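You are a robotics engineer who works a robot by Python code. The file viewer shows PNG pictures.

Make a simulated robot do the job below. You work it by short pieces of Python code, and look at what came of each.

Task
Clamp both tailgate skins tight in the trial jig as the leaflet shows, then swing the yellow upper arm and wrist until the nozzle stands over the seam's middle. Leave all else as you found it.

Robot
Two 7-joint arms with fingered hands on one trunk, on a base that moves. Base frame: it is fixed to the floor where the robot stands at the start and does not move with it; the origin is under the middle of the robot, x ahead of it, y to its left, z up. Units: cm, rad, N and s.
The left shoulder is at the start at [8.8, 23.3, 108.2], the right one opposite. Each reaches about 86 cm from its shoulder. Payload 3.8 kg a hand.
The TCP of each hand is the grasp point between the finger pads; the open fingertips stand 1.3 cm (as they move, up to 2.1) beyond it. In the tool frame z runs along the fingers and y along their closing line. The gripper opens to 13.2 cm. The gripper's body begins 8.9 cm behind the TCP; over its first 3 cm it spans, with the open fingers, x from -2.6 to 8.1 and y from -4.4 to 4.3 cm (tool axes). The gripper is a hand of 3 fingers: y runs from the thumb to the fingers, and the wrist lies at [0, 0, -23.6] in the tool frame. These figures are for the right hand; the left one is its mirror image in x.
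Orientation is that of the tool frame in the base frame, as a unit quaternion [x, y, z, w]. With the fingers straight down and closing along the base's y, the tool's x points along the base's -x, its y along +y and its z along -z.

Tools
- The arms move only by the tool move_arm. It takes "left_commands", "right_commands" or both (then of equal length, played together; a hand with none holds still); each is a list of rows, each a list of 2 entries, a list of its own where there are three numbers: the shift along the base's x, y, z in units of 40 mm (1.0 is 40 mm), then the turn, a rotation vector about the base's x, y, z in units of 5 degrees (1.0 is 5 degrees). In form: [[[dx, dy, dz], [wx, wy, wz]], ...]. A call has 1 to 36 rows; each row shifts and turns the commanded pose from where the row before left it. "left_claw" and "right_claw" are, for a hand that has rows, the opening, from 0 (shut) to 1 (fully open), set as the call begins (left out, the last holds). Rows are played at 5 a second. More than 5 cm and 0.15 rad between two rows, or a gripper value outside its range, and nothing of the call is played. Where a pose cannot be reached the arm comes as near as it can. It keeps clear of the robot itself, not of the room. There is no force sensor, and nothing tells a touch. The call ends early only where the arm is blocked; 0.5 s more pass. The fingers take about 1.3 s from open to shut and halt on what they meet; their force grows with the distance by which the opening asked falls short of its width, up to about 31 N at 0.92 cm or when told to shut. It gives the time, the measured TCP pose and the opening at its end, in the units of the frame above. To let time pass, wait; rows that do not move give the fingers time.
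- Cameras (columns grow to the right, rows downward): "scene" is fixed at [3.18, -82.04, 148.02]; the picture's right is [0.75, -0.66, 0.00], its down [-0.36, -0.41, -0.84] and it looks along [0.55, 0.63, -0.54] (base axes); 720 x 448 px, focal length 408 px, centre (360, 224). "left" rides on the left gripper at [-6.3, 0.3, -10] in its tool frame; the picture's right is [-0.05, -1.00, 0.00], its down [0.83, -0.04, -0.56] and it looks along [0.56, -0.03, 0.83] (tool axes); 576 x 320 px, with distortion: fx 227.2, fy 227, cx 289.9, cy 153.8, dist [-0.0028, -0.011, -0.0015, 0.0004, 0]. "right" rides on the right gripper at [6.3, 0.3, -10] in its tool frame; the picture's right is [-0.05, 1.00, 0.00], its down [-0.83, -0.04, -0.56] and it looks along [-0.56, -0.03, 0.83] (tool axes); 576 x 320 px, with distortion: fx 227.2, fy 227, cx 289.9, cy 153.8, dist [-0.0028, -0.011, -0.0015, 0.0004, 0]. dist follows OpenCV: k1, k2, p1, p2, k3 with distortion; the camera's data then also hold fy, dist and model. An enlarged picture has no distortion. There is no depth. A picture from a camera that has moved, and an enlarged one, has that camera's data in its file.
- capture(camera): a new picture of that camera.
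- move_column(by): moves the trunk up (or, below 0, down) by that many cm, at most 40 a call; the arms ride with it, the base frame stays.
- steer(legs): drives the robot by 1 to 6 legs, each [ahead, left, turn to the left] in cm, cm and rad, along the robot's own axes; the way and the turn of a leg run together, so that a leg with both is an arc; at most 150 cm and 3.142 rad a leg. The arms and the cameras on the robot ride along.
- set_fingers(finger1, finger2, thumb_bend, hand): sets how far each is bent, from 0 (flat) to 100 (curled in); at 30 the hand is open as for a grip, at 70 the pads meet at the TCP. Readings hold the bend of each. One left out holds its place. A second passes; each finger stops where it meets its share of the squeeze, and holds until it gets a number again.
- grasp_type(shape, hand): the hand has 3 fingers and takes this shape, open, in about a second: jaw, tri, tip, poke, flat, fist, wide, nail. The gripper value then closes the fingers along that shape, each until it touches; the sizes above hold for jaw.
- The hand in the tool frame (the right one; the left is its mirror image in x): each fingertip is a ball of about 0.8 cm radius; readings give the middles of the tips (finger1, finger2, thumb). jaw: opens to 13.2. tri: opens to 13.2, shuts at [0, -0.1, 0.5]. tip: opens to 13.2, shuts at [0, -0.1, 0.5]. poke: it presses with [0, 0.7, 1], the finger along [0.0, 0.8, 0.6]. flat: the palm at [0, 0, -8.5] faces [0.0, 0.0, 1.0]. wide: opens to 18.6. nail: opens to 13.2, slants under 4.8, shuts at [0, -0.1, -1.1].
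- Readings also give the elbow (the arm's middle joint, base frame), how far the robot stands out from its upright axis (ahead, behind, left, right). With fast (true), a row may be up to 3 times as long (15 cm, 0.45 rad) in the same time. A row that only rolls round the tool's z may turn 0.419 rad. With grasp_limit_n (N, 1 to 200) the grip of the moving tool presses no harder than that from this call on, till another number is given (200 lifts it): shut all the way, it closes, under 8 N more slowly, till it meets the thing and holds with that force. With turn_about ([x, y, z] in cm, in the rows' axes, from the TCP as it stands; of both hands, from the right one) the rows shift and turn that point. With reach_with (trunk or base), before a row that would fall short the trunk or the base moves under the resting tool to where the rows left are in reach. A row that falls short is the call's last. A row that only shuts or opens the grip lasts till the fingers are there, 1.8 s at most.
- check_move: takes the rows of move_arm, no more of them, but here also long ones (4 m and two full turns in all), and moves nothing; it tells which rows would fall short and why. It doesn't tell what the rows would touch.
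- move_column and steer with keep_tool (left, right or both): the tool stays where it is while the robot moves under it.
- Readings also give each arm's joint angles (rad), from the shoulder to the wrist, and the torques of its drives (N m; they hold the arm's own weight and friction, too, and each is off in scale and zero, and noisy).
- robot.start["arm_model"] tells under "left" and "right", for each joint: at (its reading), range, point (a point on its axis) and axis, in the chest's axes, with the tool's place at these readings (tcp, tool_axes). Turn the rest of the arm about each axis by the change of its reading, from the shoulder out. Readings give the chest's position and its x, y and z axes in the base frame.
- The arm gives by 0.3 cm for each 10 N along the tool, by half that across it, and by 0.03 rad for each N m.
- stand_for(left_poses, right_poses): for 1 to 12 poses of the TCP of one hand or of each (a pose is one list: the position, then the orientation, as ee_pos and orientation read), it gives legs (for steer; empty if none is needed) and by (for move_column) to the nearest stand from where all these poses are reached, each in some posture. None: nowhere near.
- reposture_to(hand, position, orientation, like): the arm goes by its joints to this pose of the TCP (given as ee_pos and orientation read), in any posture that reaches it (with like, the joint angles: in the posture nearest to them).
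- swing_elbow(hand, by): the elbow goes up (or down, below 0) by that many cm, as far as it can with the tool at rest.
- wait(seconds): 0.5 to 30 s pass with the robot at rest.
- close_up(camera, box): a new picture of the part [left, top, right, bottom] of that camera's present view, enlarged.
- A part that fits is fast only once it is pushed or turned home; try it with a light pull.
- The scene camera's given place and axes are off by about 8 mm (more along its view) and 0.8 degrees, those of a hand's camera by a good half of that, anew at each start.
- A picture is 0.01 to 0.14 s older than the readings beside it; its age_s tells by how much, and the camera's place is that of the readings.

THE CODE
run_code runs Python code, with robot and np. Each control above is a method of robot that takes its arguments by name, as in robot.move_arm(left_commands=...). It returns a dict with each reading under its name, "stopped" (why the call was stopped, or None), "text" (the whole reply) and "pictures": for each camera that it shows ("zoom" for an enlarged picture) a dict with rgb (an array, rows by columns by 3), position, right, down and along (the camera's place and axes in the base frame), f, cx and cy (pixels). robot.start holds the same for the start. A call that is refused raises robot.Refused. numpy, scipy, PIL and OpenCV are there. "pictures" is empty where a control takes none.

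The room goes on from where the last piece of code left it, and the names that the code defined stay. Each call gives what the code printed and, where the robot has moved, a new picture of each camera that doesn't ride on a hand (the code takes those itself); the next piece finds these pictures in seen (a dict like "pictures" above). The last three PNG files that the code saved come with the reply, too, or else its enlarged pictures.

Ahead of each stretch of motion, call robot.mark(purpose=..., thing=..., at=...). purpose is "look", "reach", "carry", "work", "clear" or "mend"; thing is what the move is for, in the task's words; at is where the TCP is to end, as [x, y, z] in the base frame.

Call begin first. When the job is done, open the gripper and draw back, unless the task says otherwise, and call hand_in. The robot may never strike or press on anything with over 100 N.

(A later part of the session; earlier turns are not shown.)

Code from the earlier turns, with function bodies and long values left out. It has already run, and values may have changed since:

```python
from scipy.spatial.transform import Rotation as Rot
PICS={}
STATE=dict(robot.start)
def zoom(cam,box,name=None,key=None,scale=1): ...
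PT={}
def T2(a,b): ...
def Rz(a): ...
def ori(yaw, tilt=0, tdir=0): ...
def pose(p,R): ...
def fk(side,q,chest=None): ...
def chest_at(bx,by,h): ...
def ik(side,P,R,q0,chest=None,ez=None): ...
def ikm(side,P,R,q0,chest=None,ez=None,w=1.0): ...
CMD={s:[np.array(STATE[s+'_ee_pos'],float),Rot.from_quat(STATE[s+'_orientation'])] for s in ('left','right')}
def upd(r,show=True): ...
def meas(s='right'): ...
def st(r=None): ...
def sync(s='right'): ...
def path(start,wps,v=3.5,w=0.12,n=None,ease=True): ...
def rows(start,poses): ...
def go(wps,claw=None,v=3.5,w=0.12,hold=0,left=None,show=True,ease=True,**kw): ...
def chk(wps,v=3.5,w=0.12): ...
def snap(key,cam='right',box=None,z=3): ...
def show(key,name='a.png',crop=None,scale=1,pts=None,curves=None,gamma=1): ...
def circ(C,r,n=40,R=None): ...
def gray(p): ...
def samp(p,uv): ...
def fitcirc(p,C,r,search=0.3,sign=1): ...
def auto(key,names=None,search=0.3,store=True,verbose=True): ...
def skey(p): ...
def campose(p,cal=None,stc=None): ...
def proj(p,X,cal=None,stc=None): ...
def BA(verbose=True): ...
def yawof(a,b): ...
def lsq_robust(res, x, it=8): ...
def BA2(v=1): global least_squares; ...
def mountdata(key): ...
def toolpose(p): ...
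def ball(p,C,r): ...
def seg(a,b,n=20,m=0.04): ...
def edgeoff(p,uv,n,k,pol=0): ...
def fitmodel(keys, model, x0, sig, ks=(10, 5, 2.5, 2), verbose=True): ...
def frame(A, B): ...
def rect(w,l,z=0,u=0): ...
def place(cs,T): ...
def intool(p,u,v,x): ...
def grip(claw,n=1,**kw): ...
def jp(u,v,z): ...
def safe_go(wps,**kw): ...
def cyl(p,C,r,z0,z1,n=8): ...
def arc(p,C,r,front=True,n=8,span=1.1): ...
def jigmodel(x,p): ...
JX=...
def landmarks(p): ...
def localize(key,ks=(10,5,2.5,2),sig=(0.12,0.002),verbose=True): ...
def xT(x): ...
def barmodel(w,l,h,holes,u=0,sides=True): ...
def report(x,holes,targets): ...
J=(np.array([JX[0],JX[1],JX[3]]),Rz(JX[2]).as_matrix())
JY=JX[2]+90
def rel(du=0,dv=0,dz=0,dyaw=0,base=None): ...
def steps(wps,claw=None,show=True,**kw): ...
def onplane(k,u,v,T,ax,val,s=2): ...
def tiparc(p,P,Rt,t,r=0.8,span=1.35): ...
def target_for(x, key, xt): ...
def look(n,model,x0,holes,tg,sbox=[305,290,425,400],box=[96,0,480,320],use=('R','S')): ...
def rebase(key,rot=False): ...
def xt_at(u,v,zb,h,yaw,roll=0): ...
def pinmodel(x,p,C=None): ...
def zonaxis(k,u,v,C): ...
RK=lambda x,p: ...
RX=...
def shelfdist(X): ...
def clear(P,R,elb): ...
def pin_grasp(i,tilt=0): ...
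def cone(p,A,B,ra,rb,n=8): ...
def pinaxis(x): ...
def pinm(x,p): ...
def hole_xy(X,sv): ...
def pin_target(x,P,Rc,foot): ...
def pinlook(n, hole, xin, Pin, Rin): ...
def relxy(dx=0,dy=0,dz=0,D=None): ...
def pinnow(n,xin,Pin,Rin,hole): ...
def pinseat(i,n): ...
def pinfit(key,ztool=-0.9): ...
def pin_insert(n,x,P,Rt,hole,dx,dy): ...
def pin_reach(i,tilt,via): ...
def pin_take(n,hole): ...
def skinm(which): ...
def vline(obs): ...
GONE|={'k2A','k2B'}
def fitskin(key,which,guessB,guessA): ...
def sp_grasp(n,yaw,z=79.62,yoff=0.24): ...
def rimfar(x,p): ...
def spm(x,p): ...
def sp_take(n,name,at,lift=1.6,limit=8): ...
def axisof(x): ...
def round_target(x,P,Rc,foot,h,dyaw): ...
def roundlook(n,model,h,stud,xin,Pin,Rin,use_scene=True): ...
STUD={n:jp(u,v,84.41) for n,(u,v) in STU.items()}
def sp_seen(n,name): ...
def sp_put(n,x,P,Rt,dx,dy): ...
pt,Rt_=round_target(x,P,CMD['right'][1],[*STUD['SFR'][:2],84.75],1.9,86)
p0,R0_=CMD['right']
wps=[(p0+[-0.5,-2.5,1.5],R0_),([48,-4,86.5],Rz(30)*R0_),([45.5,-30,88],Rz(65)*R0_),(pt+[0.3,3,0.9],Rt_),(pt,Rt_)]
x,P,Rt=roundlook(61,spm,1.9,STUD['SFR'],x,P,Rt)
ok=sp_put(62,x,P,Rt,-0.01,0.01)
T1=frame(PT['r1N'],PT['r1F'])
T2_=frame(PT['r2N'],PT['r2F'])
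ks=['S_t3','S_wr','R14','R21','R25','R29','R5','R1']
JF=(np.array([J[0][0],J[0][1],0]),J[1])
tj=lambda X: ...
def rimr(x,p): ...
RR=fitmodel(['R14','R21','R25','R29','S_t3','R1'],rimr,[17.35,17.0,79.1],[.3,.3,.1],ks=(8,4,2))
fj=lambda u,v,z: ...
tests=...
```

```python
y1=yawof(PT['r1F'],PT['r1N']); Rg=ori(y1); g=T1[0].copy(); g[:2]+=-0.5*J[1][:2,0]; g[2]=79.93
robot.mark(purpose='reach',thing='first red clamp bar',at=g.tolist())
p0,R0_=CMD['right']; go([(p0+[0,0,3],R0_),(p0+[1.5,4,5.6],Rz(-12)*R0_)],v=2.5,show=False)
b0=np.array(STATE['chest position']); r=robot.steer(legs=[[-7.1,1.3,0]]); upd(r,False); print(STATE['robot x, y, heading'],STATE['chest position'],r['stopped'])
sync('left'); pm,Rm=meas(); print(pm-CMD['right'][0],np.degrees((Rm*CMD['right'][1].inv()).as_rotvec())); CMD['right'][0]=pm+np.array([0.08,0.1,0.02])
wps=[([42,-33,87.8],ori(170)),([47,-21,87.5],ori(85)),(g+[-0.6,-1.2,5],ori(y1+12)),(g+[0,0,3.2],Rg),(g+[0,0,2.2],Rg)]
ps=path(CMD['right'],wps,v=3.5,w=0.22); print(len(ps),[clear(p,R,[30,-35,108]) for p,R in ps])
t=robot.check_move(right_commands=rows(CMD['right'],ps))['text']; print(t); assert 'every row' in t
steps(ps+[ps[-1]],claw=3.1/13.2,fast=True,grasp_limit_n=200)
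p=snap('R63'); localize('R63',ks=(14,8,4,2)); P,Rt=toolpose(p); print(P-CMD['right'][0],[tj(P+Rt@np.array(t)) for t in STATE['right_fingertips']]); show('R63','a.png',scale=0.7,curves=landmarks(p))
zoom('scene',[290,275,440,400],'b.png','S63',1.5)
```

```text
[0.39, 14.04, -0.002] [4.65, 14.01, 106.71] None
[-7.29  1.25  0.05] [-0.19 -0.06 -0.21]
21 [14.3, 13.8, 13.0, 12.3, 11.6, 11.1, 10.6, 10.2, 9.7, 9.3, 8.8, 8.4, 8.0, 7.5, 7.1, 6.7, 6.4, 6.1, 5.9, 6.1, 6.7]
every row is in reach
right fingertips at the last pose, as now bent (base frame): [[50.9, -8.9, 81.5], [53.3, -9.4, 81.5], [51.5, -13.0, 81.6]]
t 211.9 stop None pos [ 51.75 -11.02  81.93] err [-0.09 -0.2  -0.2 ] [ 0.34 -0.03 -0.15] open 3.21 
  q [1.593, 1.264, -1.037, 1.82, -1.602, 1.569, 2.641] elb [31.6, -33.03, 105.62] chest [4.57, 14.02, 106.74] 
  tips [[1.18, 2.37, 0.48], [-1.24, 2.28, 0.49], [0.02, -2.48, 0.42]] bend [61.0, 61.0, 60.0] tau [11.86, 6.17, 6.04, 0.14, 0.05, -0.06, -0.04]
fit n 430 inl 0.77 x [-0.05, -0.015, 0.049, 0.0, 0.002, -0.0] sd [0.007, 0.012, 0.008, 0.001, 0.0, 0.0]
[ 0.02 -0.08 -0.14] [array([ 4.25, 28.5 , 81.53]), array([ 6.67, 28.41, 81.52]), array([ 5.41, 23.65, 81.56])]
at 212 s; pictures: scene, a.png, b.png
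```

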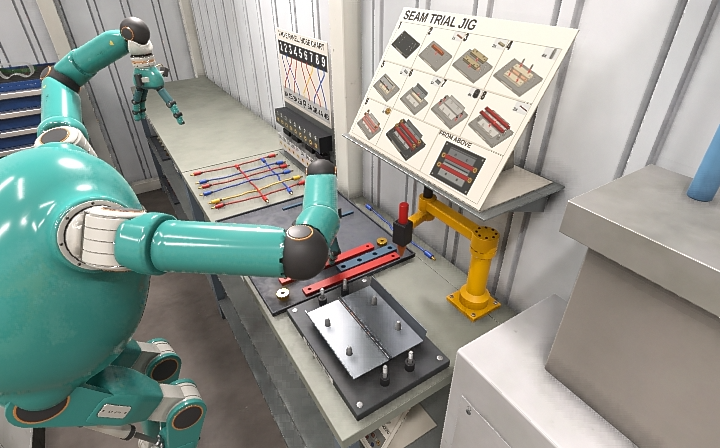

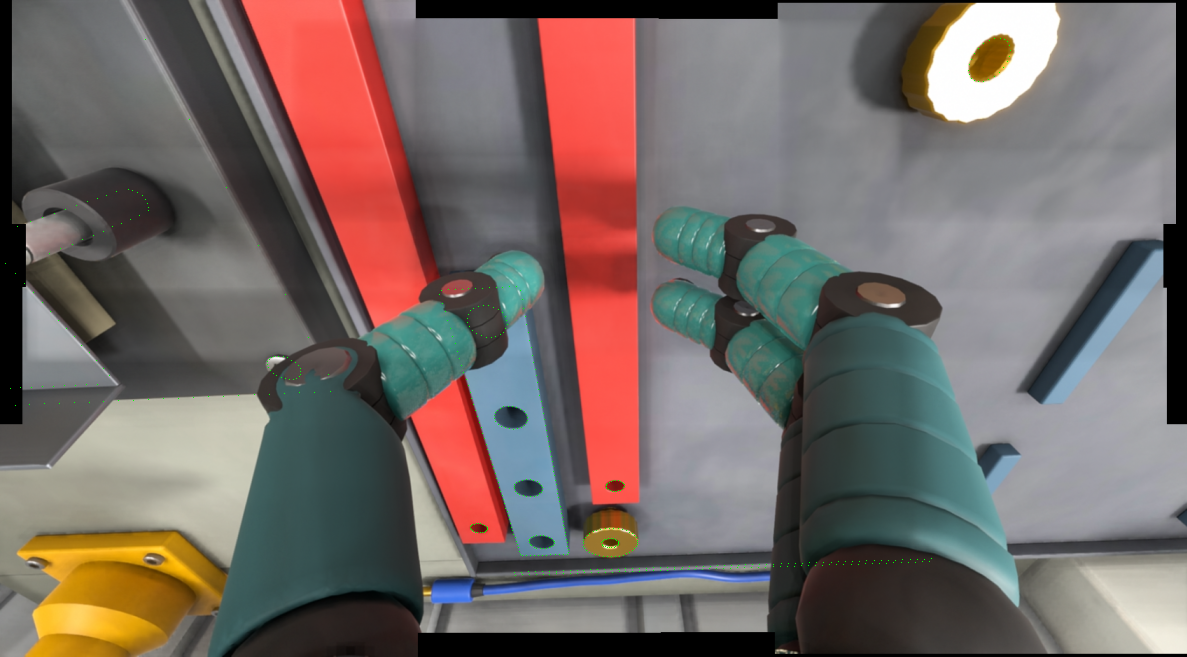

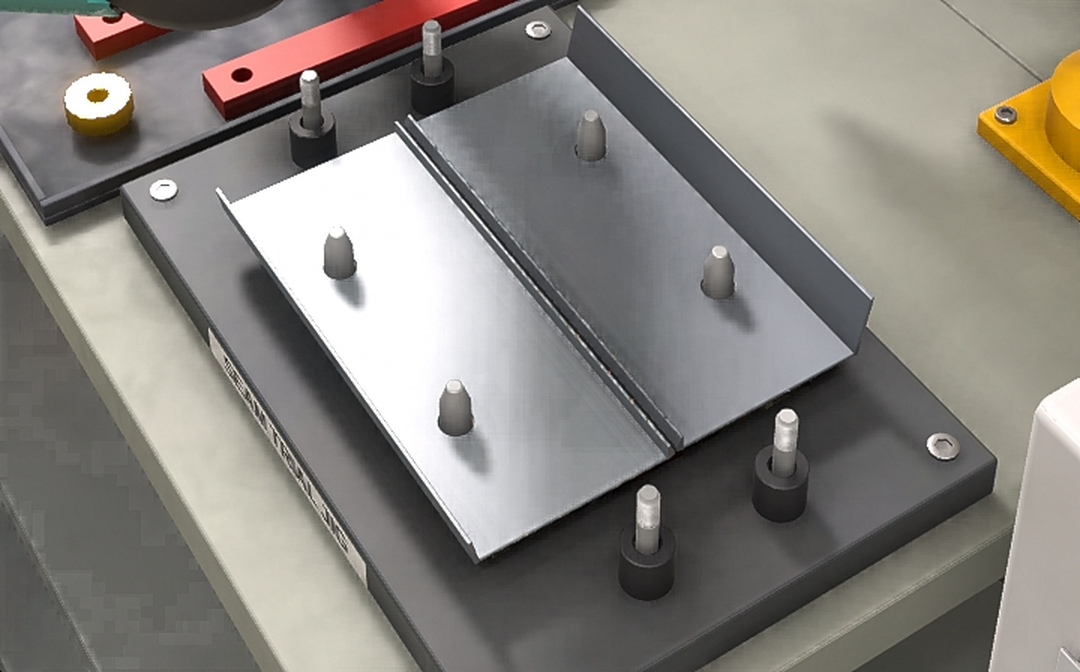

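```python
g=g+J[1]@np.array([0,0.06,0])
steps([(g+[0,0,d],Rg) for d in(1.5,0.7,0.2,0,0)])
grip(0,n=8)
robot.mark(purpose='carry',thing='first red clamp bar',at=jp(3,0,83.3).tolist())
steps([rel(dz=d) for d in(0.1,0.3,0.6,1.0)])
GONE|={'r1N','r1F'}
BAR=barmodel(2.378,27.99,1.13,[(0,12.5,0.46),(0,-12.5,0.46)])
p=snap('R64',box=[96,0,480,320]); localize('R64'); P,Rt=toolpose(p)
x=fitmodel('R64',BAR,[*(T1[0]+[0,0,0.95]),0,0,y1+90],[.3,.3,.4,4,3,1],ks=(14,8,4,2,2)); T=xT(x)
print('tips in bar frame',[T[1].T@(P+Rt@np.array(t)-T[0]) for t in STATE['right_fingertips']],P-CMD['right'][0])
show('R64','a.png',scale=0.7,curves=BAR(x,p))
```

```text
t 213.0 stop None pos [ 51.73 -10.96  79.88] err [-0.12 -0.2  -0.05] [ 0.45 -0.15  0.08] open 3.25 
  q [1.559, 1.251, -1.051, 1.817, -1.637, 1.534, 2.639] elb [31.25, -32.93, 104.49] chest [4.53, 14.04, 106.75] 
  tips [[1.18, 2.37, 0.48], [-1.24, 2.28, 0.49], [0.02, -2.48, 0.42]] bend [61.0, 61.0, 60.0] tau [11.01, 5.24, 5.05, -0.04, -0.03, -0.08, -0.02]
t 214.8 stop None pos [ 51.6  -10.94  79.83] err [-0.25 -0.18 -0.1 ] [ 0.56 -0.16  0.08] open 2.18 
  q [1.559, 1.251, -1.051, 1.817, -1.637, 1.532, 2.637] elb [31.25, -32.93, 104.49] chest [4.56, 14.04, 106.74] 
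  tips [[1.17, 1.7, 0.49], [-1.15, 1.71, 0.54], [-0.05, -1.75, 0.23]] bend [65.0, 65.0, 64.0] tau [10.93, 6.63, 4.98, 0.06, 0.0, 0.35, 0.0]
t 216.1 stop None pos [ 51.8  -10.86  80.72] err [-0.05 -0.1  -0.21] [ 0.46 -0.03 -0.03] open 2.17 
  q [1.573, 1.257, -1.042, 1.822, -1.621, 1.552, 2.642] elb [31.09, -32.92, 105.05] chest [4.61, 14.0, 106.74] 
  tips [[1.17, 1.7, 0.49], [-1.15, 1.71, 0.54], [-0.05, -1.75, 0.23]] bend [65.0, 65.0, 64.0] tau [14.37, 6.45, 7.78, 0.42, 0.05, 0.13, 0.04]
fit n 367 inl 0.76 x [0.062, -0.056, -0.31, 0.001, 0.002, -0.0] sd [0.011, 0.015, 0.021, 0.001, 0.001, 0.001]
fit n 87 inl 0.85 x [52.611, -11.014, 80.497, -11.774, 2.381, 81.715] sd [0.153, 0.028, 0.071, 1.86, 0.362, 0.034]
tips in bar frame [array([ 1.74,  1.98, -0.04]), array([ 1.75, -0.34, -0.06]), array([-1.69,  0.76, -0.51])] [-0.05 -0.14 -0.33]
at 216 s; pictures: scene, a.png
```

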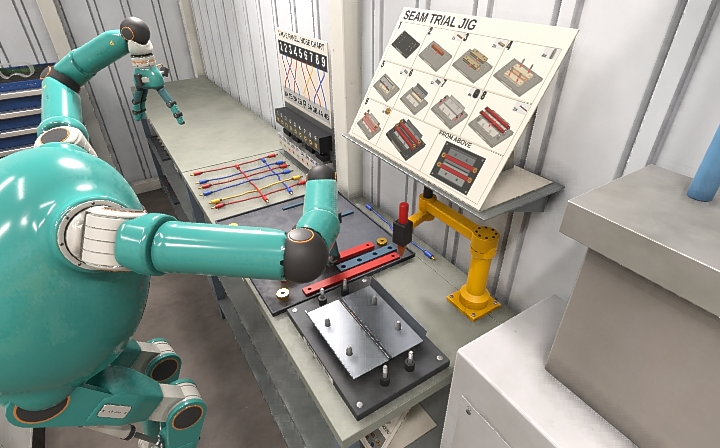

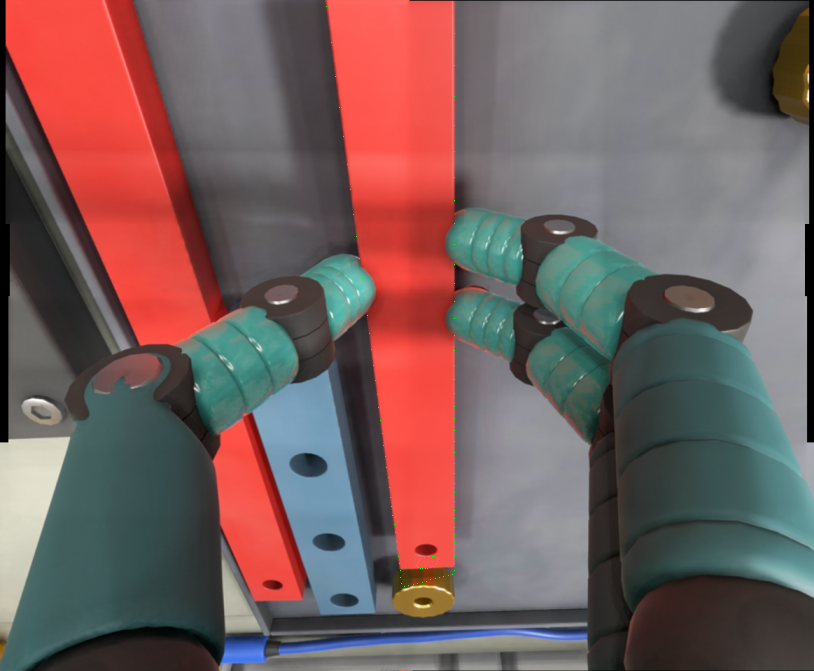

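```python
zoom('scene',[270,230,390,305],None,'S64')
best=None
for pitch in(0,2,4):
    x0=[*(T1[0]+[0,-0.05,0.75]),*(J[1][:2,1]*pitch),y1+90]
    x=fitmodel(['R64','S64'],BAR,x0,[.1,.2,.4,2,2,1],ks=(10,6,3,2,2)); T=xT(x)
    print([ (T[0]+T[1]@np.array([0,s*14,0]))[2].round(2) for s in(1,-1)],[T[1].T@(P+Rt@np.array(t)-T[0]) for t in STATE['right_fingertips']])
show('R64','a.png',scale=0.7,curves=BAR(x,p)); show('S64','b.png',scale=1.8,curves=BAR(x,PICS['S64']))
```

```text
fit n 228 inl 0.91 x [52.227, -10.994, 80.245, -0.379, 1.071, 81.628] sd [0.013, 0.003, 0.009, 0.37, 0.068, 0.024]
[np.float64(80.49), np.float64(80.0)] [array([ 1.73,  1.6 , -0.14]), array([ 1.74, -0.72, -0.15]), array([-1.73,  0.38,  0.09])]
fit n 229 inl 0.9 x [52.23, -10.994, 80.249, -0.367, 1.093, 81.629] sd [0.013, 0.003, 0.01, 0.37, 0.069, 0.024]
[np.float64(80.5), np.float64(80.0)] [array([ 1.73,  1.6 , -0.14]), array([ 1.74, -0.72, -0.15]), array([-1.73,  0.39,  0.08])]
fit n 148 inl 0.35 x [52.349, -11.011, 80.295, -0.084, 3.604, 81.482] sd [0.022, 0.005, 0.014, 0.857, 0.134, 0.057]
[np.float64(81.16), np.float64(79.43)] [array([ 1.72,  1.71, -0.26]), array([ 1.74, -0.6 , -0.17]), array([-1.73,  0.5 ,  0.01])]
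at 216 s; pictures: a.png, b.png
```

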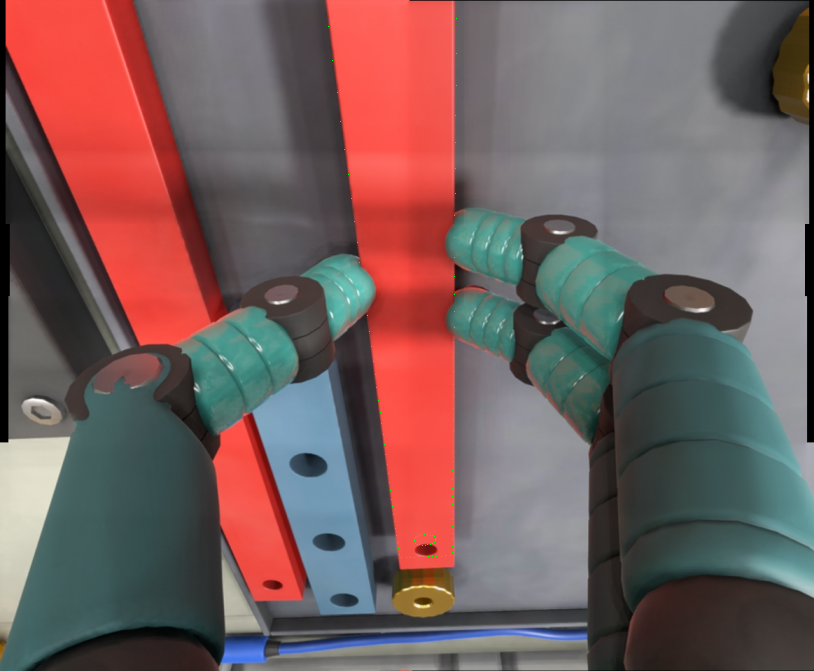

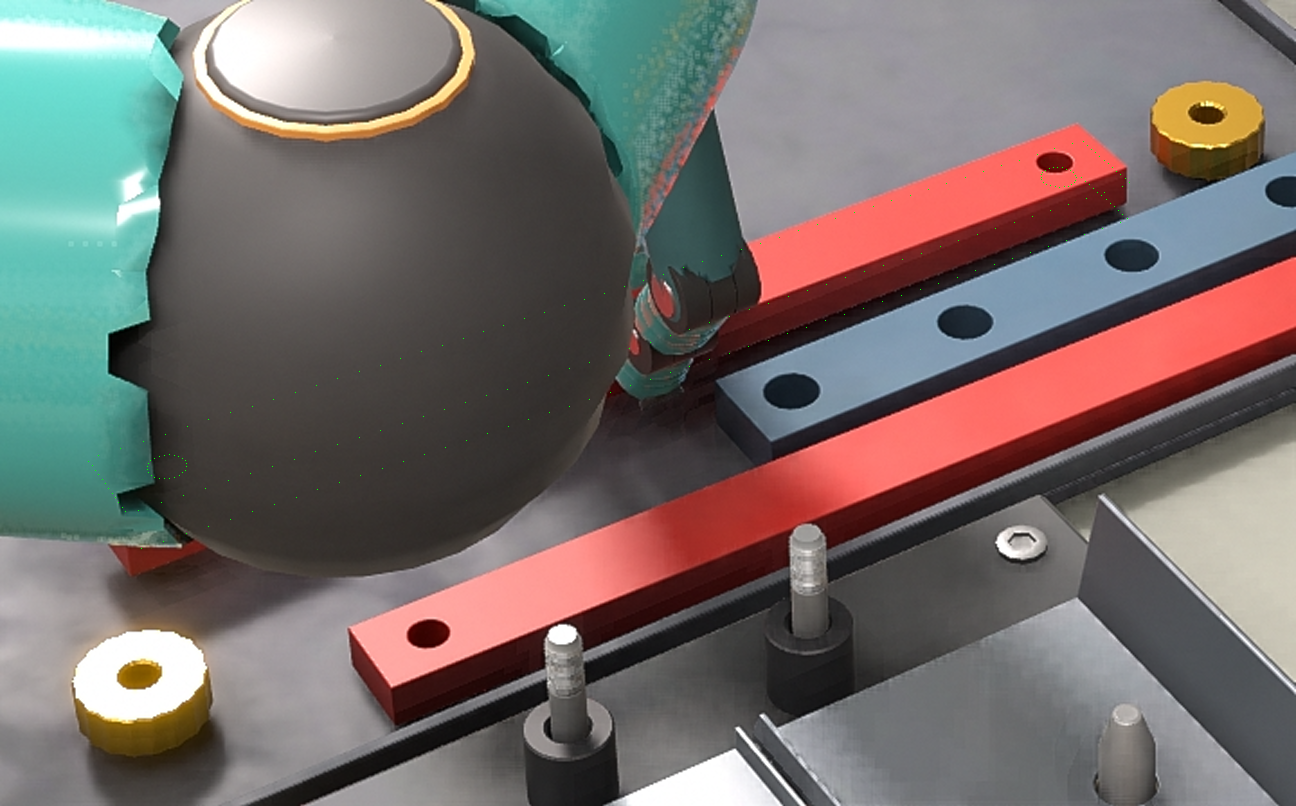

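```python
x=fitmodel(['R64','S64'],BAR,[*(T1[0]+[0,-0.05,0.75]),0,0,y1+90],[.1,.2,.4,2,2,1],ks=(10,6,3,2,2))
def bar_carry(x,key,u):
    x=x.copy(); T=xT(x); a=T[1][:,1]; pit=np.degrees(np.arcsin(a[2])); rv=T[1][:,0]*pit; x[3:5]=rv[:2]   # keep the pitch, drop the ill-seen roll
    xt=[*jp(u,0,85.95),0,0,JY+90]
    PICS[key]['cmd']=[toolpose(PICS[key])[0],CMD['right'][1]]
    return xt,target_for(x,key,xt)
xt,(pt,Rt_)=bar_carry(x,'R64',3); p0,R0_=CMD['right']; print(pt,np.degrees((Rt_*ori(JY).inv()).as_rotvec()))
wps=[(p0+[-0.3,0,2],R0_),([50.5,-13,86],Rz(6)*R0_),([48,-23,87.8],Rz(45)*R0_),(pt+[0.4,2.5,1.3],Rz(-4)*Rt_),(pt+[0,0,0.5],Rt_),(pt,Rt_)]
r=safe_go(wps,hold=3,v=2.5,w=0.11)
HR=[(0,-12.5,-1.13),(0,12.5,-1.13)]
def barlook(n,xt,u):
    p=snap(f'R{n}',box=[96,0,480,320]); localize(f'R{n}'); snap(f'S{n}','scene',[305,265,425,395],z=6)
    x=fitmodel([f'R{n}',f'S{n}'],BAR,xt,[.3,.3,.4,2,2,1],ks=(14,8,4,2,2)); report(x,HR,[(u,12.5),(u,-12.5)]); P,Rt=toolpose(p); T=xT(x)
    print('tool err',P-CMD['right'][0],np.degrees((Rot.from_matrix(Rt)*CMD['right'][1].inv()).as_rotvec()),'tips',[T[1].T@(P+Rt@np.array(t)-T[0]) for t in STATE['right_fingertips']])
    show(f'R{n}','a.png',scale=0.6,curves=BAR(x,p)+jigmodel(JX,p)); show(f'S{n}','b.png',scale=1.2,curves=BAR(x,PICS[f'S{n}']))
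    return x
x=barlook(65,xt,3)
```

```text
fit n 228 inl 0.91 x [52.227, -10.994, 80.245, -0.379, 1.071, 81.628] sd [0.013, 0.003, 0.009, 0.37, 0.068, 0.024]
[ 45.49 -36.8   86.29] [ 0.99 -0.15  0.03]
t 220.5 stop None pos [ 45.37 -36.95  86.09] err [-0.12 -0.15 -0.2 ] [ 0.08  0.32 -0.41] open 2.17 
  q [1.269, 1.868, -0.925, 1.669, -1.302, 1.396, 0.347] elb [16.0, -40.57, 114.18] chest [4.6, 13.99, 106.74] 
  tips [[1.17, 1.7, 0.49], [-1.15, 1.71, 0.54], [-0.05, -1.75, 0.23]] bend [65.0, 65.0, 64.0] tau [9.13, 11.5, 7.77, -1.95, 0.02, 0.04, 0.04]
fit n 482 inl 0.63 x [-0.092, -0.117, -0.14, 0.002, 0.001, -0.002] sd [0.009, 0.006, 0.007, 0.0, 0.0, 0.0]
fit n 275 inl 0.81 x [45.582, -36.502, 85.746, -0.606, -0.736, 171.287] sd [0.004, 0.009, 0.008, 0.055, 0.316, 0.022]
  hole (0, -12.5, -1.13) off(u,v) [ 0.07 -0.13] z 84.51
  hole (0, 12.5, -1.13) off(u,v) [-0.   -0.13] z 84.72
tool err [ 0.01 -0.11 -0.27] [ 0.13  0.19 -0.25] tips [array([ 1.73,  1.58, -0.22]), array([ 1.73, -0.74, -0.2 ]), array([-1.73,  0.37,  0.01])]
at 221 s; pictures: scene, a.png, b.png
```

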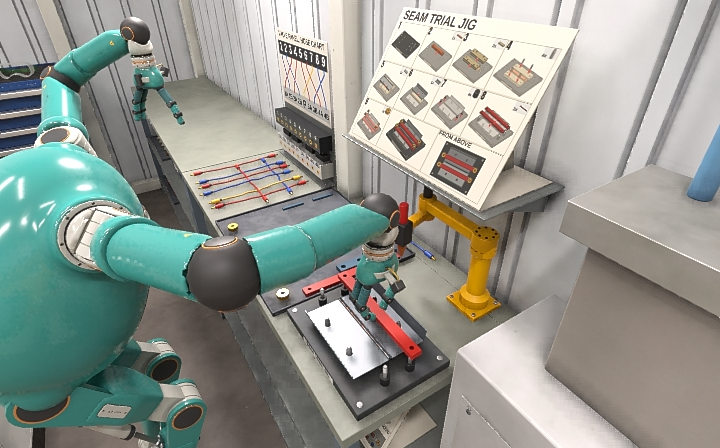

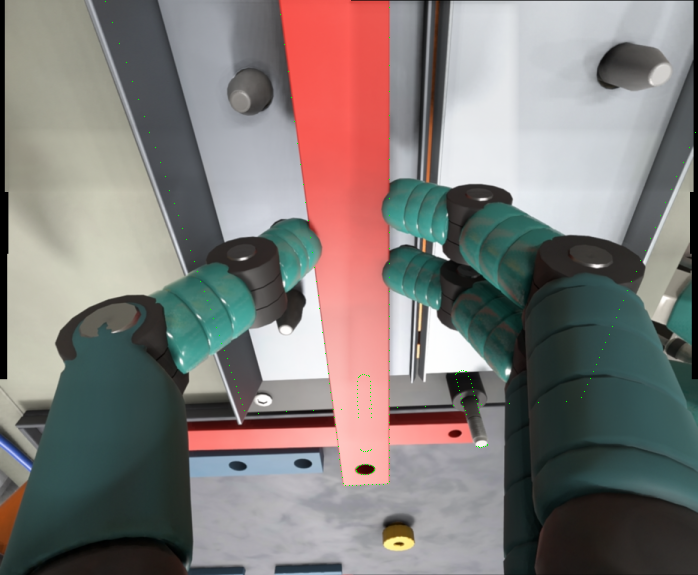

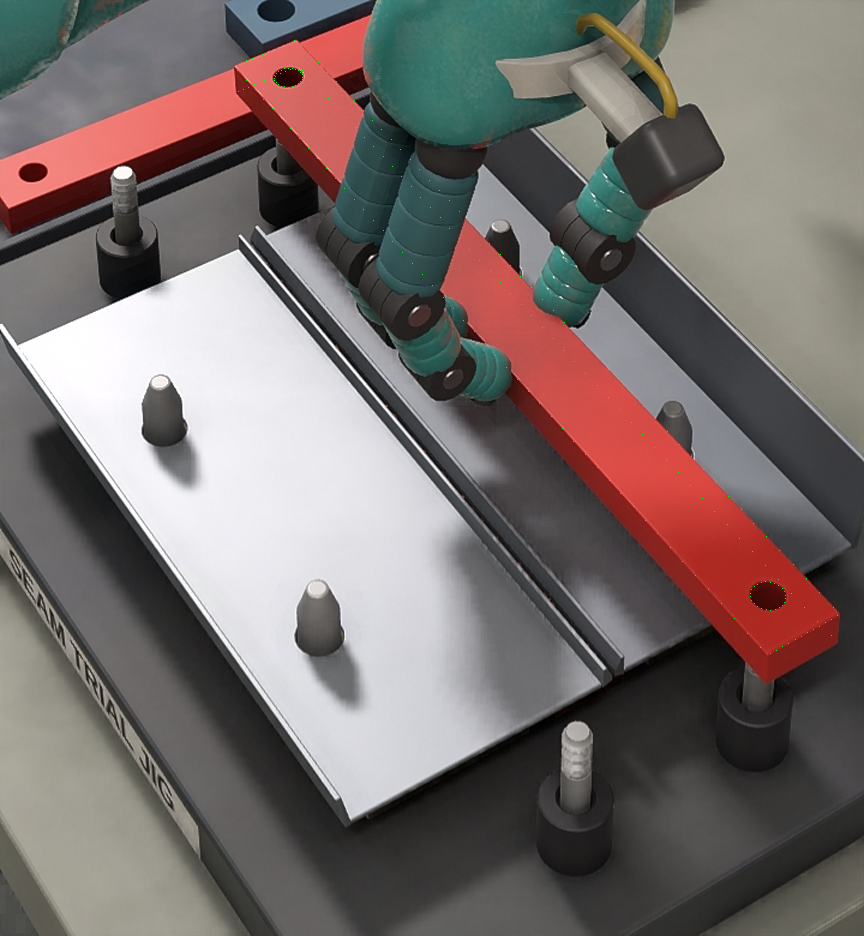

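```python
def relr(du,dv,dz,dyaw,pitch):
    p,R=rel(du,dv,dz,dyaw); return p,Rot.from_rotvec(J[1][:,0]*np.radians(pitch))*R
steps([relr(-0.03,0.1,d,0.15,0.45) for d in(0,-0.1,-0.3,-0.55,-0.8)])
x=barlook(66,[*jp(3,0,84.95),0,0,JY+90],3)
```

```text
t 221.8 stop None pos [ 45.45 -36.97  85.28] err [-0.03 -0.27 -0.21] [0.28 0.33 0.09] open 2.17 
  q [1.255, 1.864, -0.932, 1.665, -1.293, 1.375, 0.332] elb [16.14, -40.31, 113.67] chest [4.6, 13.99, 106.74] 
  tips [[1.17, 1.7, 0.49], [-1.15, 1.71, 0.54], [-0.05, -1.75, 0.23]] bend [65.0, 65.0, 64.0] tau [8.39, 11.85, 7.64, -2.06, 0.05, -0.02, -0.04]
fit n 464 inl 0.64 x [-0.095, 0.008, -0.118, 0.003, -0.001, 0.001] sd [0.008, 0.006, 0.007, 0.0, 0.0, 0.0]
fit n 266 inl 0.8 x [45.535, -36.375, 84.982, 0.113, -0.713, 171.625] sd [0.004, 0.01, 0.008, 0.057, 0.334, 0.022]
  hole (0, -12.5, -1.13) off(u,v) [-0.07 -0.  ] z 83.9
  hole (0, 12.5, -1.13) off(u,v) [ 0. -0.] z 83.8
tool err [-0.03 -0.11 -0.23] [0.35 0.31 0.04] tips [array([ 1.73,  1.6 , -0.2 ]), array([ 1.74, -0.72, -0.19]), array([-1.73,  0.38,  0.03])]
at 222 s; pictures: scene, a.png, b.png
```

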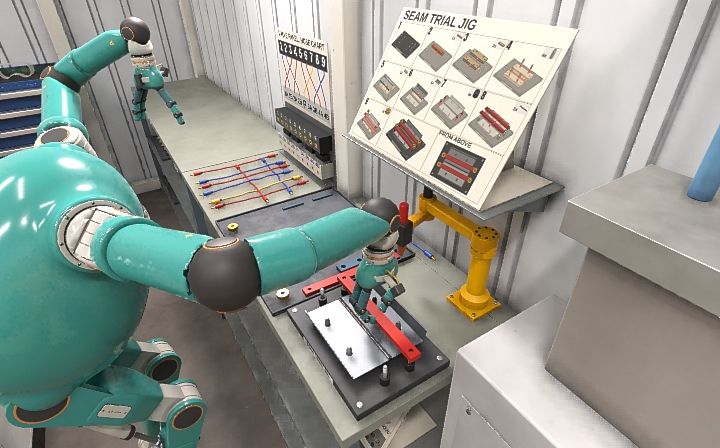

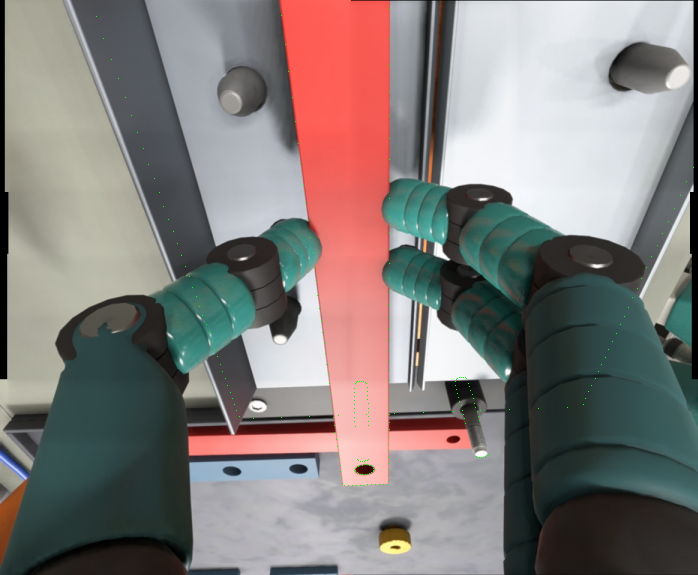

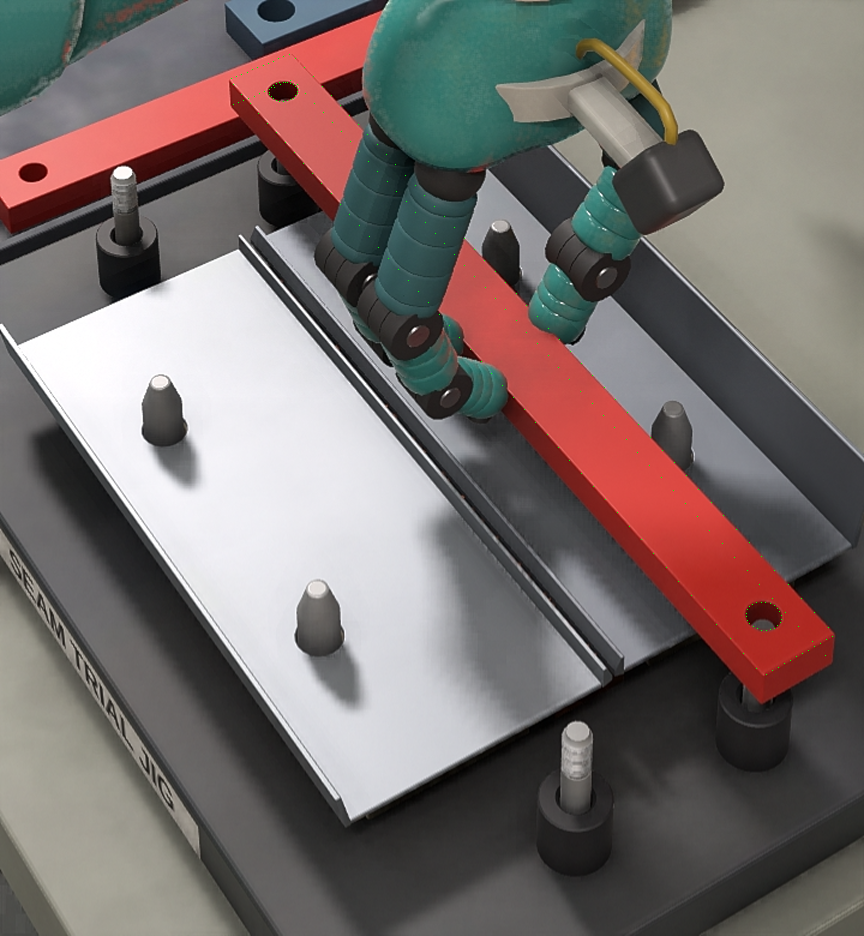

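```python
import inspect
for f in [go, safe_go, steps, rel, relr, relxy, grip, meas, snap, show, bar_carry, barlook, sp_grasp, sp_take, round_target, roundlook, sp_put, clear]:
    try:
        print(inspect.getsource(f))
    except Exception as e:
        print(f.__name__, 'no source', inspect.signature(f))
print(CMD['right'][0], yawof(CMD['right'][1]) if True else None)
print(meas())
```

```text
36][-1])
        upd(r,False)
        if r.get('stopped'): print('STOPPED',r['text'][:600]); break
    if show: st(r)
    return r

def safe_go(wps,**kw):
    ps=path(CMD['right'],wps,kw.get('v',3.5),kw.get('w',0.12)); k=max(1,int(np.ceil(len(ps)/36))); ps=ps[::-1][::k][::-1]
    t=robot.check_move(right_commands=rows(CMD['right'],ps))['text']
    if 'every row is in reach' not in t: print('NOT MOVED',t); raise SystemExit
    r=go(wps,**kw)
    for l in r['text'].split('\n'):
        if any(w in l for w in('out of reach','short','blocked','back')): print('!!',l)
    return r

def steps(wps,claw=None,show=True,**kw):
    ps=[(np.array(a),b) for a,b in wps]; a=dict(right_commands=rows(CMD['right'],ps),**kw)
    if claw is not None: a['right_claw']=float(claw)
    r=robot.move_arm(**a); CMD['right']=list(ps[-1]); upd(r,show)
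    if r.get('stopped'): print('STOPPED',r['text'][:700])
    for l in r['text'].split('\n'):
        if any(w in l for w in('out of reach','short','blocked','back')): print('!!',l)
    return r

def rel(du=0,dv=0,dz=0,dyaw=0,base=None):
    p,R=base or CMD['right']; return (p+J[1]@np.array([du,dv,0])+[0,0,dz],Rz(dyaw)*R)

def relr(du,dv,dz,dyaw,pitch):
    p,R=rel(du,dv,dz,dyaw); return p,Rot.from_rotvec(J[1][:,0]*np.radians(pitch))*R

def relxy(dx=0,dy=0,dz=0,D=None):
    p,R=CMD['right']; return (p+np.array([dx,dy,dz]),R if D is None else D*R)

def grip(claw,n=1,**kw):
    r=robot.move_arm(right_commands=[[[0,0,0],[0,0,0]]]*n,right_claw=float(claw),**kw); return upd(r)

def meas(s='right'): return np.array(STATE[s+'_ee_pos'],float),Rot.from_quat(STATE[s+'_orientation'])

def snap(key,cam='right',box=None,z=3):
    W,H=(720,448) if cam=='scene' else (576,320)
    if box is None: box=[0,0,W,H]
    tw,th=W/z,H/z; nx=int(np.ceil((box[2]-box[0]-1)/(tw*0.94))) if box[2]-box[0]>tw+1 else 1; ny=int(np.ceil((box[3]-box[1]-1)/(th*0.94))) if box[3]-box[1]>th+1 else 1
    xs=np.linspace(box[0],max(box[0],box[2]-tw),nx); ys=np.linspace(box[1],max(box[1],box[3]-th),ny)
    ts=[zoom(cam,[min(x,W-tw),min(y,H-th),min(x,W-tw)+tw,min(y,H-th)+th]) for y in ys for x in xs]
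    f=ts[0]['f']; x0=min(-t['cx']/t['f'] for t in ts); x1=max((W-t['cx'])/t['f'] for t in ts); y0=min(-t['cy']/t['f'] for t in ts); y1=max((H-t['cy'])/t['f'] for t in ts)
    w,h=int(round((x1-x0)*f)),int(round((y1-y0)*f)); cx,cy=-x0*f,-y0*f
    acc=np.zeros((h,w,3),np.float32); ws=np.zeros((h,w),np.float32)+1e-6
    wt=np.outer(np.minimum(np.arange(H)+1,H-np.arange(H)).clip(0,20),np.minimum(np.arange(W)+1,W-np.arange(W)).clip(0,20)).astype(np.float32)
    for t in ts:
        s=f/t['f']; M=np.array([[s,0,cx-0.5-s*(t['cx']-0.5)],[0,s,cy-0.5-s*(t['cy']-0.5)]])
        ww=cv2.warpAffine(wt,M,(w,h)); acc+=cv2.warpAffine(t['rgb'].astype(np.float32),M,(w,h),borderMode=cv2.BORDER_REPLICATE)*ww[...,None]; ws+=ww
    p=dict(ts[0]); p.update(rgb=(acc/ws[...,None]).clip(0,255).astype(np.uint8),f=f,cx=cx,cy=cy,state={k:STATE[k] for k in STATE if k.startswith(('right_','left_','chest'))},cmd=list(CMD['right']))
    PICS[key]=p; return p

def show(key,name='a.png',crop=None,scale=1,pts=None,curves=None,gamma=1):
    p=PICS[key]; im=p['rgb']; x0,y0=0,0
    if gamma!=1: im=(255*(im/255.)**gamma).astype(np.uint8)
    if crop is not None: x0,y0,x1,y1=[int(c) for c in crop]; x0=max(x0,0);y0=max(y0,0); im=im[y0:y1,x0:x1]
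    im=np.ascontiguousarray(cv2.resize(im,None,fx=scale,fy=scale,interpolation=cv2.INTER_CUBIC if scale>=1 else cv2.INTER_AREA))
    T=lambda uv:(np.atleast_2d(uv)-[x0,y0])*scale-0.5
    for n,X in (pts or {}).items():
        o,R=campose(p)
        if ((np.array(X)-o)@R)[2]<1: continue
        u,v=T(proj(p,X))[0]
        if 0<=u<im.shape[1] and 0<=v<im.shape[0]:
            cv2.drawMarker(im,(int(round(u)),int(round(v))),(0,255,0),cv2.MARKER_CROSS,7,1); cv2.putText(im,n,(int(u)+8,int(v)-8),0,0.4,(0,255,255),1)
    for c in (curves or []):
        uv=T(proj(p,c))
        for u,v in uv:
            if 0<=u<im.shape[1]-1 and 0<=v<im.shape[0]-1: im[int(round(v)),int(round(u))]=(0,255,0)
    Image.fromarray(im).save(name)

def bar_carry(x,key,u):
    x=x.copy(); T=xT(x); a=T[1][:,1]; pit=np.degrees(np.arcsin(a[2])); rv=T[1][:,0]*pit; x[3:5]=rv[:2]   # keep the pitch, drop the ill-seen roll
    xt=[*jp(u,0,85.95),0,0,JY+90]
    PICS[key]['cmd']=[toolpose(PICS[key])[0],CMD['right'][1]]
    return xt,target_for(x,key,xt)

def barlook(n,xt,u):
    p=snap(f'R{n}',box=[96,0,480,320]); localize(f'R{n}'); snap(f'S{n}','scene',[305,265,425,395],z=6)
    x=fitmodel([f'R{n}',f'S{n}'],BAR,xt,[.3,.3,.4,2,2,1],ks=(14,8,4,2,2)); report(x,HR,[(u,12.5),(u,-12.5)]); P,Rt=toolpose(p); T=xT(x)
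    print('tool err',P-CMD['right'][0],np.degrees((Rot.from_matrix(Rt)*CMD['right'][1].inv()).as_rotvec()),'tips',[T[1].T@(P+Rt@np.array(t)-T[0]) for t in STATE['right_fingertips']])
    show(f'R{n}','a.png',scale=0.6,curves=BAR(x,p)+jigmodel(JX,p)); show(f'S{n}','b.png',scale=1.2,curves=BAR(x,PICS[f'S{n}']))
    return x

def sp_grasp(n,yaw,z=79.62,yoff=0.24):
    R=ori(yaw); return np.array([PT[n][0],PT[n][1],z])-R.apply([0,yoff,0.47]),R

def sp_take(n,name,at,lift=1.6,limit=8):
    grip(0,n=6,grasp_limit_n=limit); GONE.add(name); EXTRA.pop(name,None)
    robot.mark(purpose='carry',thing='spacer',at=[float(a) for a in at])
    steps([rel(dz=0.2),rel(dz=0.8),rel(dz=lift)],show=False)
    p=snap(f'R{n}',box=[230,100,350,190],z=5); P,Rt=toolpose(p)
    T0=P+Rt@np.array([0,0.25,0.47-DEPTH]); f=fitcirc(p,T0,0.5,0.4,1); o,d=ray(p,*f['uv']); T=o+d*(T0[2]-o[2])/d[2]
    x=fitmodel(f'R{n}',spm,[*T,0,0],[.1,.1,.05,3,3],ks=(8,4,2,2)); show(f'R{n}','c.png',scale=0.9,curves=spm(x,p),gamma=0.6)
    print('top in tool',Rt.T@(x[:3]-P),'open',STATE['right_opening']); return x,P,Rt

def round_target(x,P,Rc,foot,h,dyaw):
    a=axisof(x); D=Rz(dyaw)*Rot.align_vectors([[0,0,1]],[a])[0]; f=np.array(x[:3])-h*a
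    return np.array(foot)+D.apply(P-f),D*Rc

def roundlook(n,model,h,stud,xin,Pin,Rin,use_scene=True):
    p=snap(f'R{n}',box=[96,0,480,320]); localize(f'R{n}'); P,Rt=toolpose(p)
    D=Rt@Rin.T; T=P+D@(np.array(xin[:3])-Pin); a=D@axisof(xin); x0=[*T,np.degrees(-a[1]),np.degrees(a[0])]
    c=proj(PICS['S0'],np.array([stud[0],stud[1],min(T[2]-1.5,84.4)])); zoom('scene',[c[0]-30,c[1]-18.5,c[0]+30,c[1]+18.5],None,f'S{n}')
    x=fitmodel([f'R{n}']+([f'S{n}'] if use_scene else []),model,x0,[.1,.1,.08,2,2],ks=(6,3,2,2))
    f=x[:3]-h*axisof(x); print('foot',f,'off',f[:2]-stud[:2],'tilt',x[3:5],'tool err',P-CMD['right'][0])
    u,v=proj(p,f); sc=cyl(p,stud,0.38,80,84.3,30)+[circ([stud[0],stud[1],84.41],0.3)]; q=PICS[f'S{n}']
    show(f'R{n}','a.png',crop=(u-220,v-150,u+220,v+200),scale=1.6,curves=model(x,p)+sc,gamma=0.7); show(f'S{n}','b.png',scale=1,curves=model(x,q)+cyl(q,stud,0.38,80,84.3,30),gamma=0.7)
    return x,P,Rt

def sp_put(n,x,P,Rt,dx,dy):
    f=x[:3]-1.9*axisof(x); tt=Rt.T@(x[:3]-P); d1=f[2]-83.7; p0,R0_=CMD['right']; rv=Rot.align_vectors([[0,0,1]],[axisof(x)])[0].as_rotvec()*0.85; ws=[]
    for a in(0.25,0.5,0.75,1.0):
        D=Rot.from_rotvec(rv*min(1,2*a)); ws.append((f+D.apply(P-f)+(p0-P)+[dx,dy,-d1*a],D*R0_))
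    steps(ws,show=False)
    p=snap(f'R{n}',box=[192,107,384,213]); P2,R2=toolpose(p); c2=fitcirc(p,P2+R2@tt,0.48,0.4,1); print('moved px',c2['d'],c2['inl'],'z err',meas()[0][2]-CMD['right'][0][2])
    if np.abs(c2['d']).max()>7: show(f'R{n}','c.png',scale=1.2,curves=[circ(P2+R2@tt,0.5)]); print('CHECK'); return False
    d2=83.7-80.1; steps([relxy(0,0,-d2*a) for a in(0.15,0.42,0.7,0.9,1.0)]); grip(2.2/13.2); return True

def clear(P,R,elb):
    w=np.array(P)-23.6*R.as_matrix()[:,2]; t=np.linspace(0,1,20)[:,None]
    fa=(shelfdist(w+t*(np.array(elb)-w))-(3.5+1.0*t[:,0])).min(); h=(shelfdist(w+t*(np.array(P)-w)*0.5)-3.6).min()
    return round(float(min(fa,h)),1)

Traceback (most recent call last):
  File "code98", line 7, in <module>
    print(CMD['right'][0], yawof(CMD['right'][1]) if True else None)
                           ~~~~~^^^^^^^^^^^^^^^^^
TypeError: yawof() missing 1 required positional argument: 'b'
at 222 s; pictures: none, as the robot has not moved
```

```python
print(CMD['right'][0], CMD['right'][1].as_euler('ZYX',degrees=True), meas()[0], STATE['right_opening'])
p=snap('R67',box=[0,0,576,320],z=2); show('R67','a.png',scale=1)
snap('S67','scene',[280,240,470,400],z=4); show('S67','b.png',scale=1)
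```

```text
[ 45.48 -36.7   85.49] [ -98.36    1.45 -180.  ] [ 45.45 -36.97  85.28] 2.17
at 222 s; pictures: a.png, b.png
```

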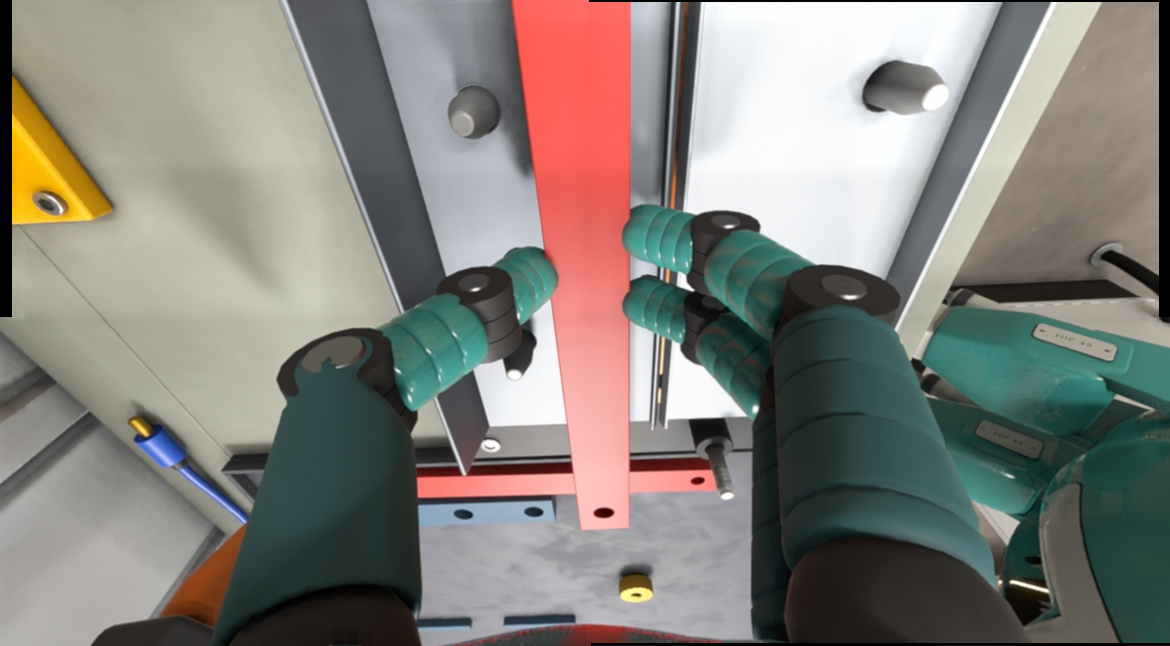

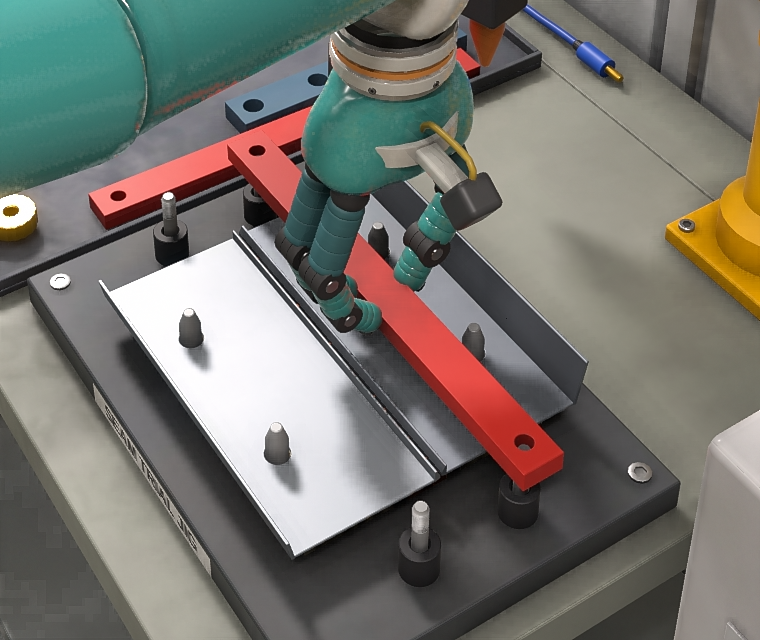

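```python
robot.mark(purpose='carry',thing='first red bar onto the far studs',at=[45.5,-36.7,83.4])
steps([relxy(0,0,-a) for a in (0.25,0.65,1.05,1.3)])
xt=[*jp(3,0,83.68),0,0,JY+90]
x=barlook(68,xt,3)
```

```text
t 223.0 stop None pos [ 45.39 -36.96  84.22] err [-0.09 -0.26  0.03] [0.28 0.33 0.09] open 2.17 
  q [1.236, 1.855, -0.942, 1.669, -1.302, 1.344, 0.333] elb [16.25, -40.62, 113.68] chest [4.6, 13.99, 106.74] 
  tips [[1.17, 1.7, 0.49], [-1.15, 1.71, 0.54], [-0.05, -1.75, 0.23]] bend [65.0, 65.0, 64.0] tau [8.3, 11.98, 7.4, -2.03, 0.05, 0.04, -0.04]
fit n 446 inl 0.63 x [-0.049, -0.031, -0.147, 0.001, -0.001, -0.001] sd [0.008, 0.005, 0.008, 0.0, 0.0, 0.0]
fit n 273 inl 0.73 x [45.52, -36.371, 83.702, 0.085, -0.808, 171.527] sd [0.004, 0.01, 0.008, 0.056, 0.313, 0.022]
  hole (0, -12.5, -1.13) off(u,v) [-0.06  0.  ] z 82.62
  hole (0, 12.5, -1.13) off(u,v) [-0.03  0.  ] z 82.53
tool err [-0.04 -0.1  -0.19] [0.34 0.3  0.05] tips [array([ 1.72,  1.6 , -0.18]), array([ 1.74, -0.72, -0.17]), array([-1.73,  0.38,  0.04])]
at 223 s; pictures: scene, a.png, b.png
```

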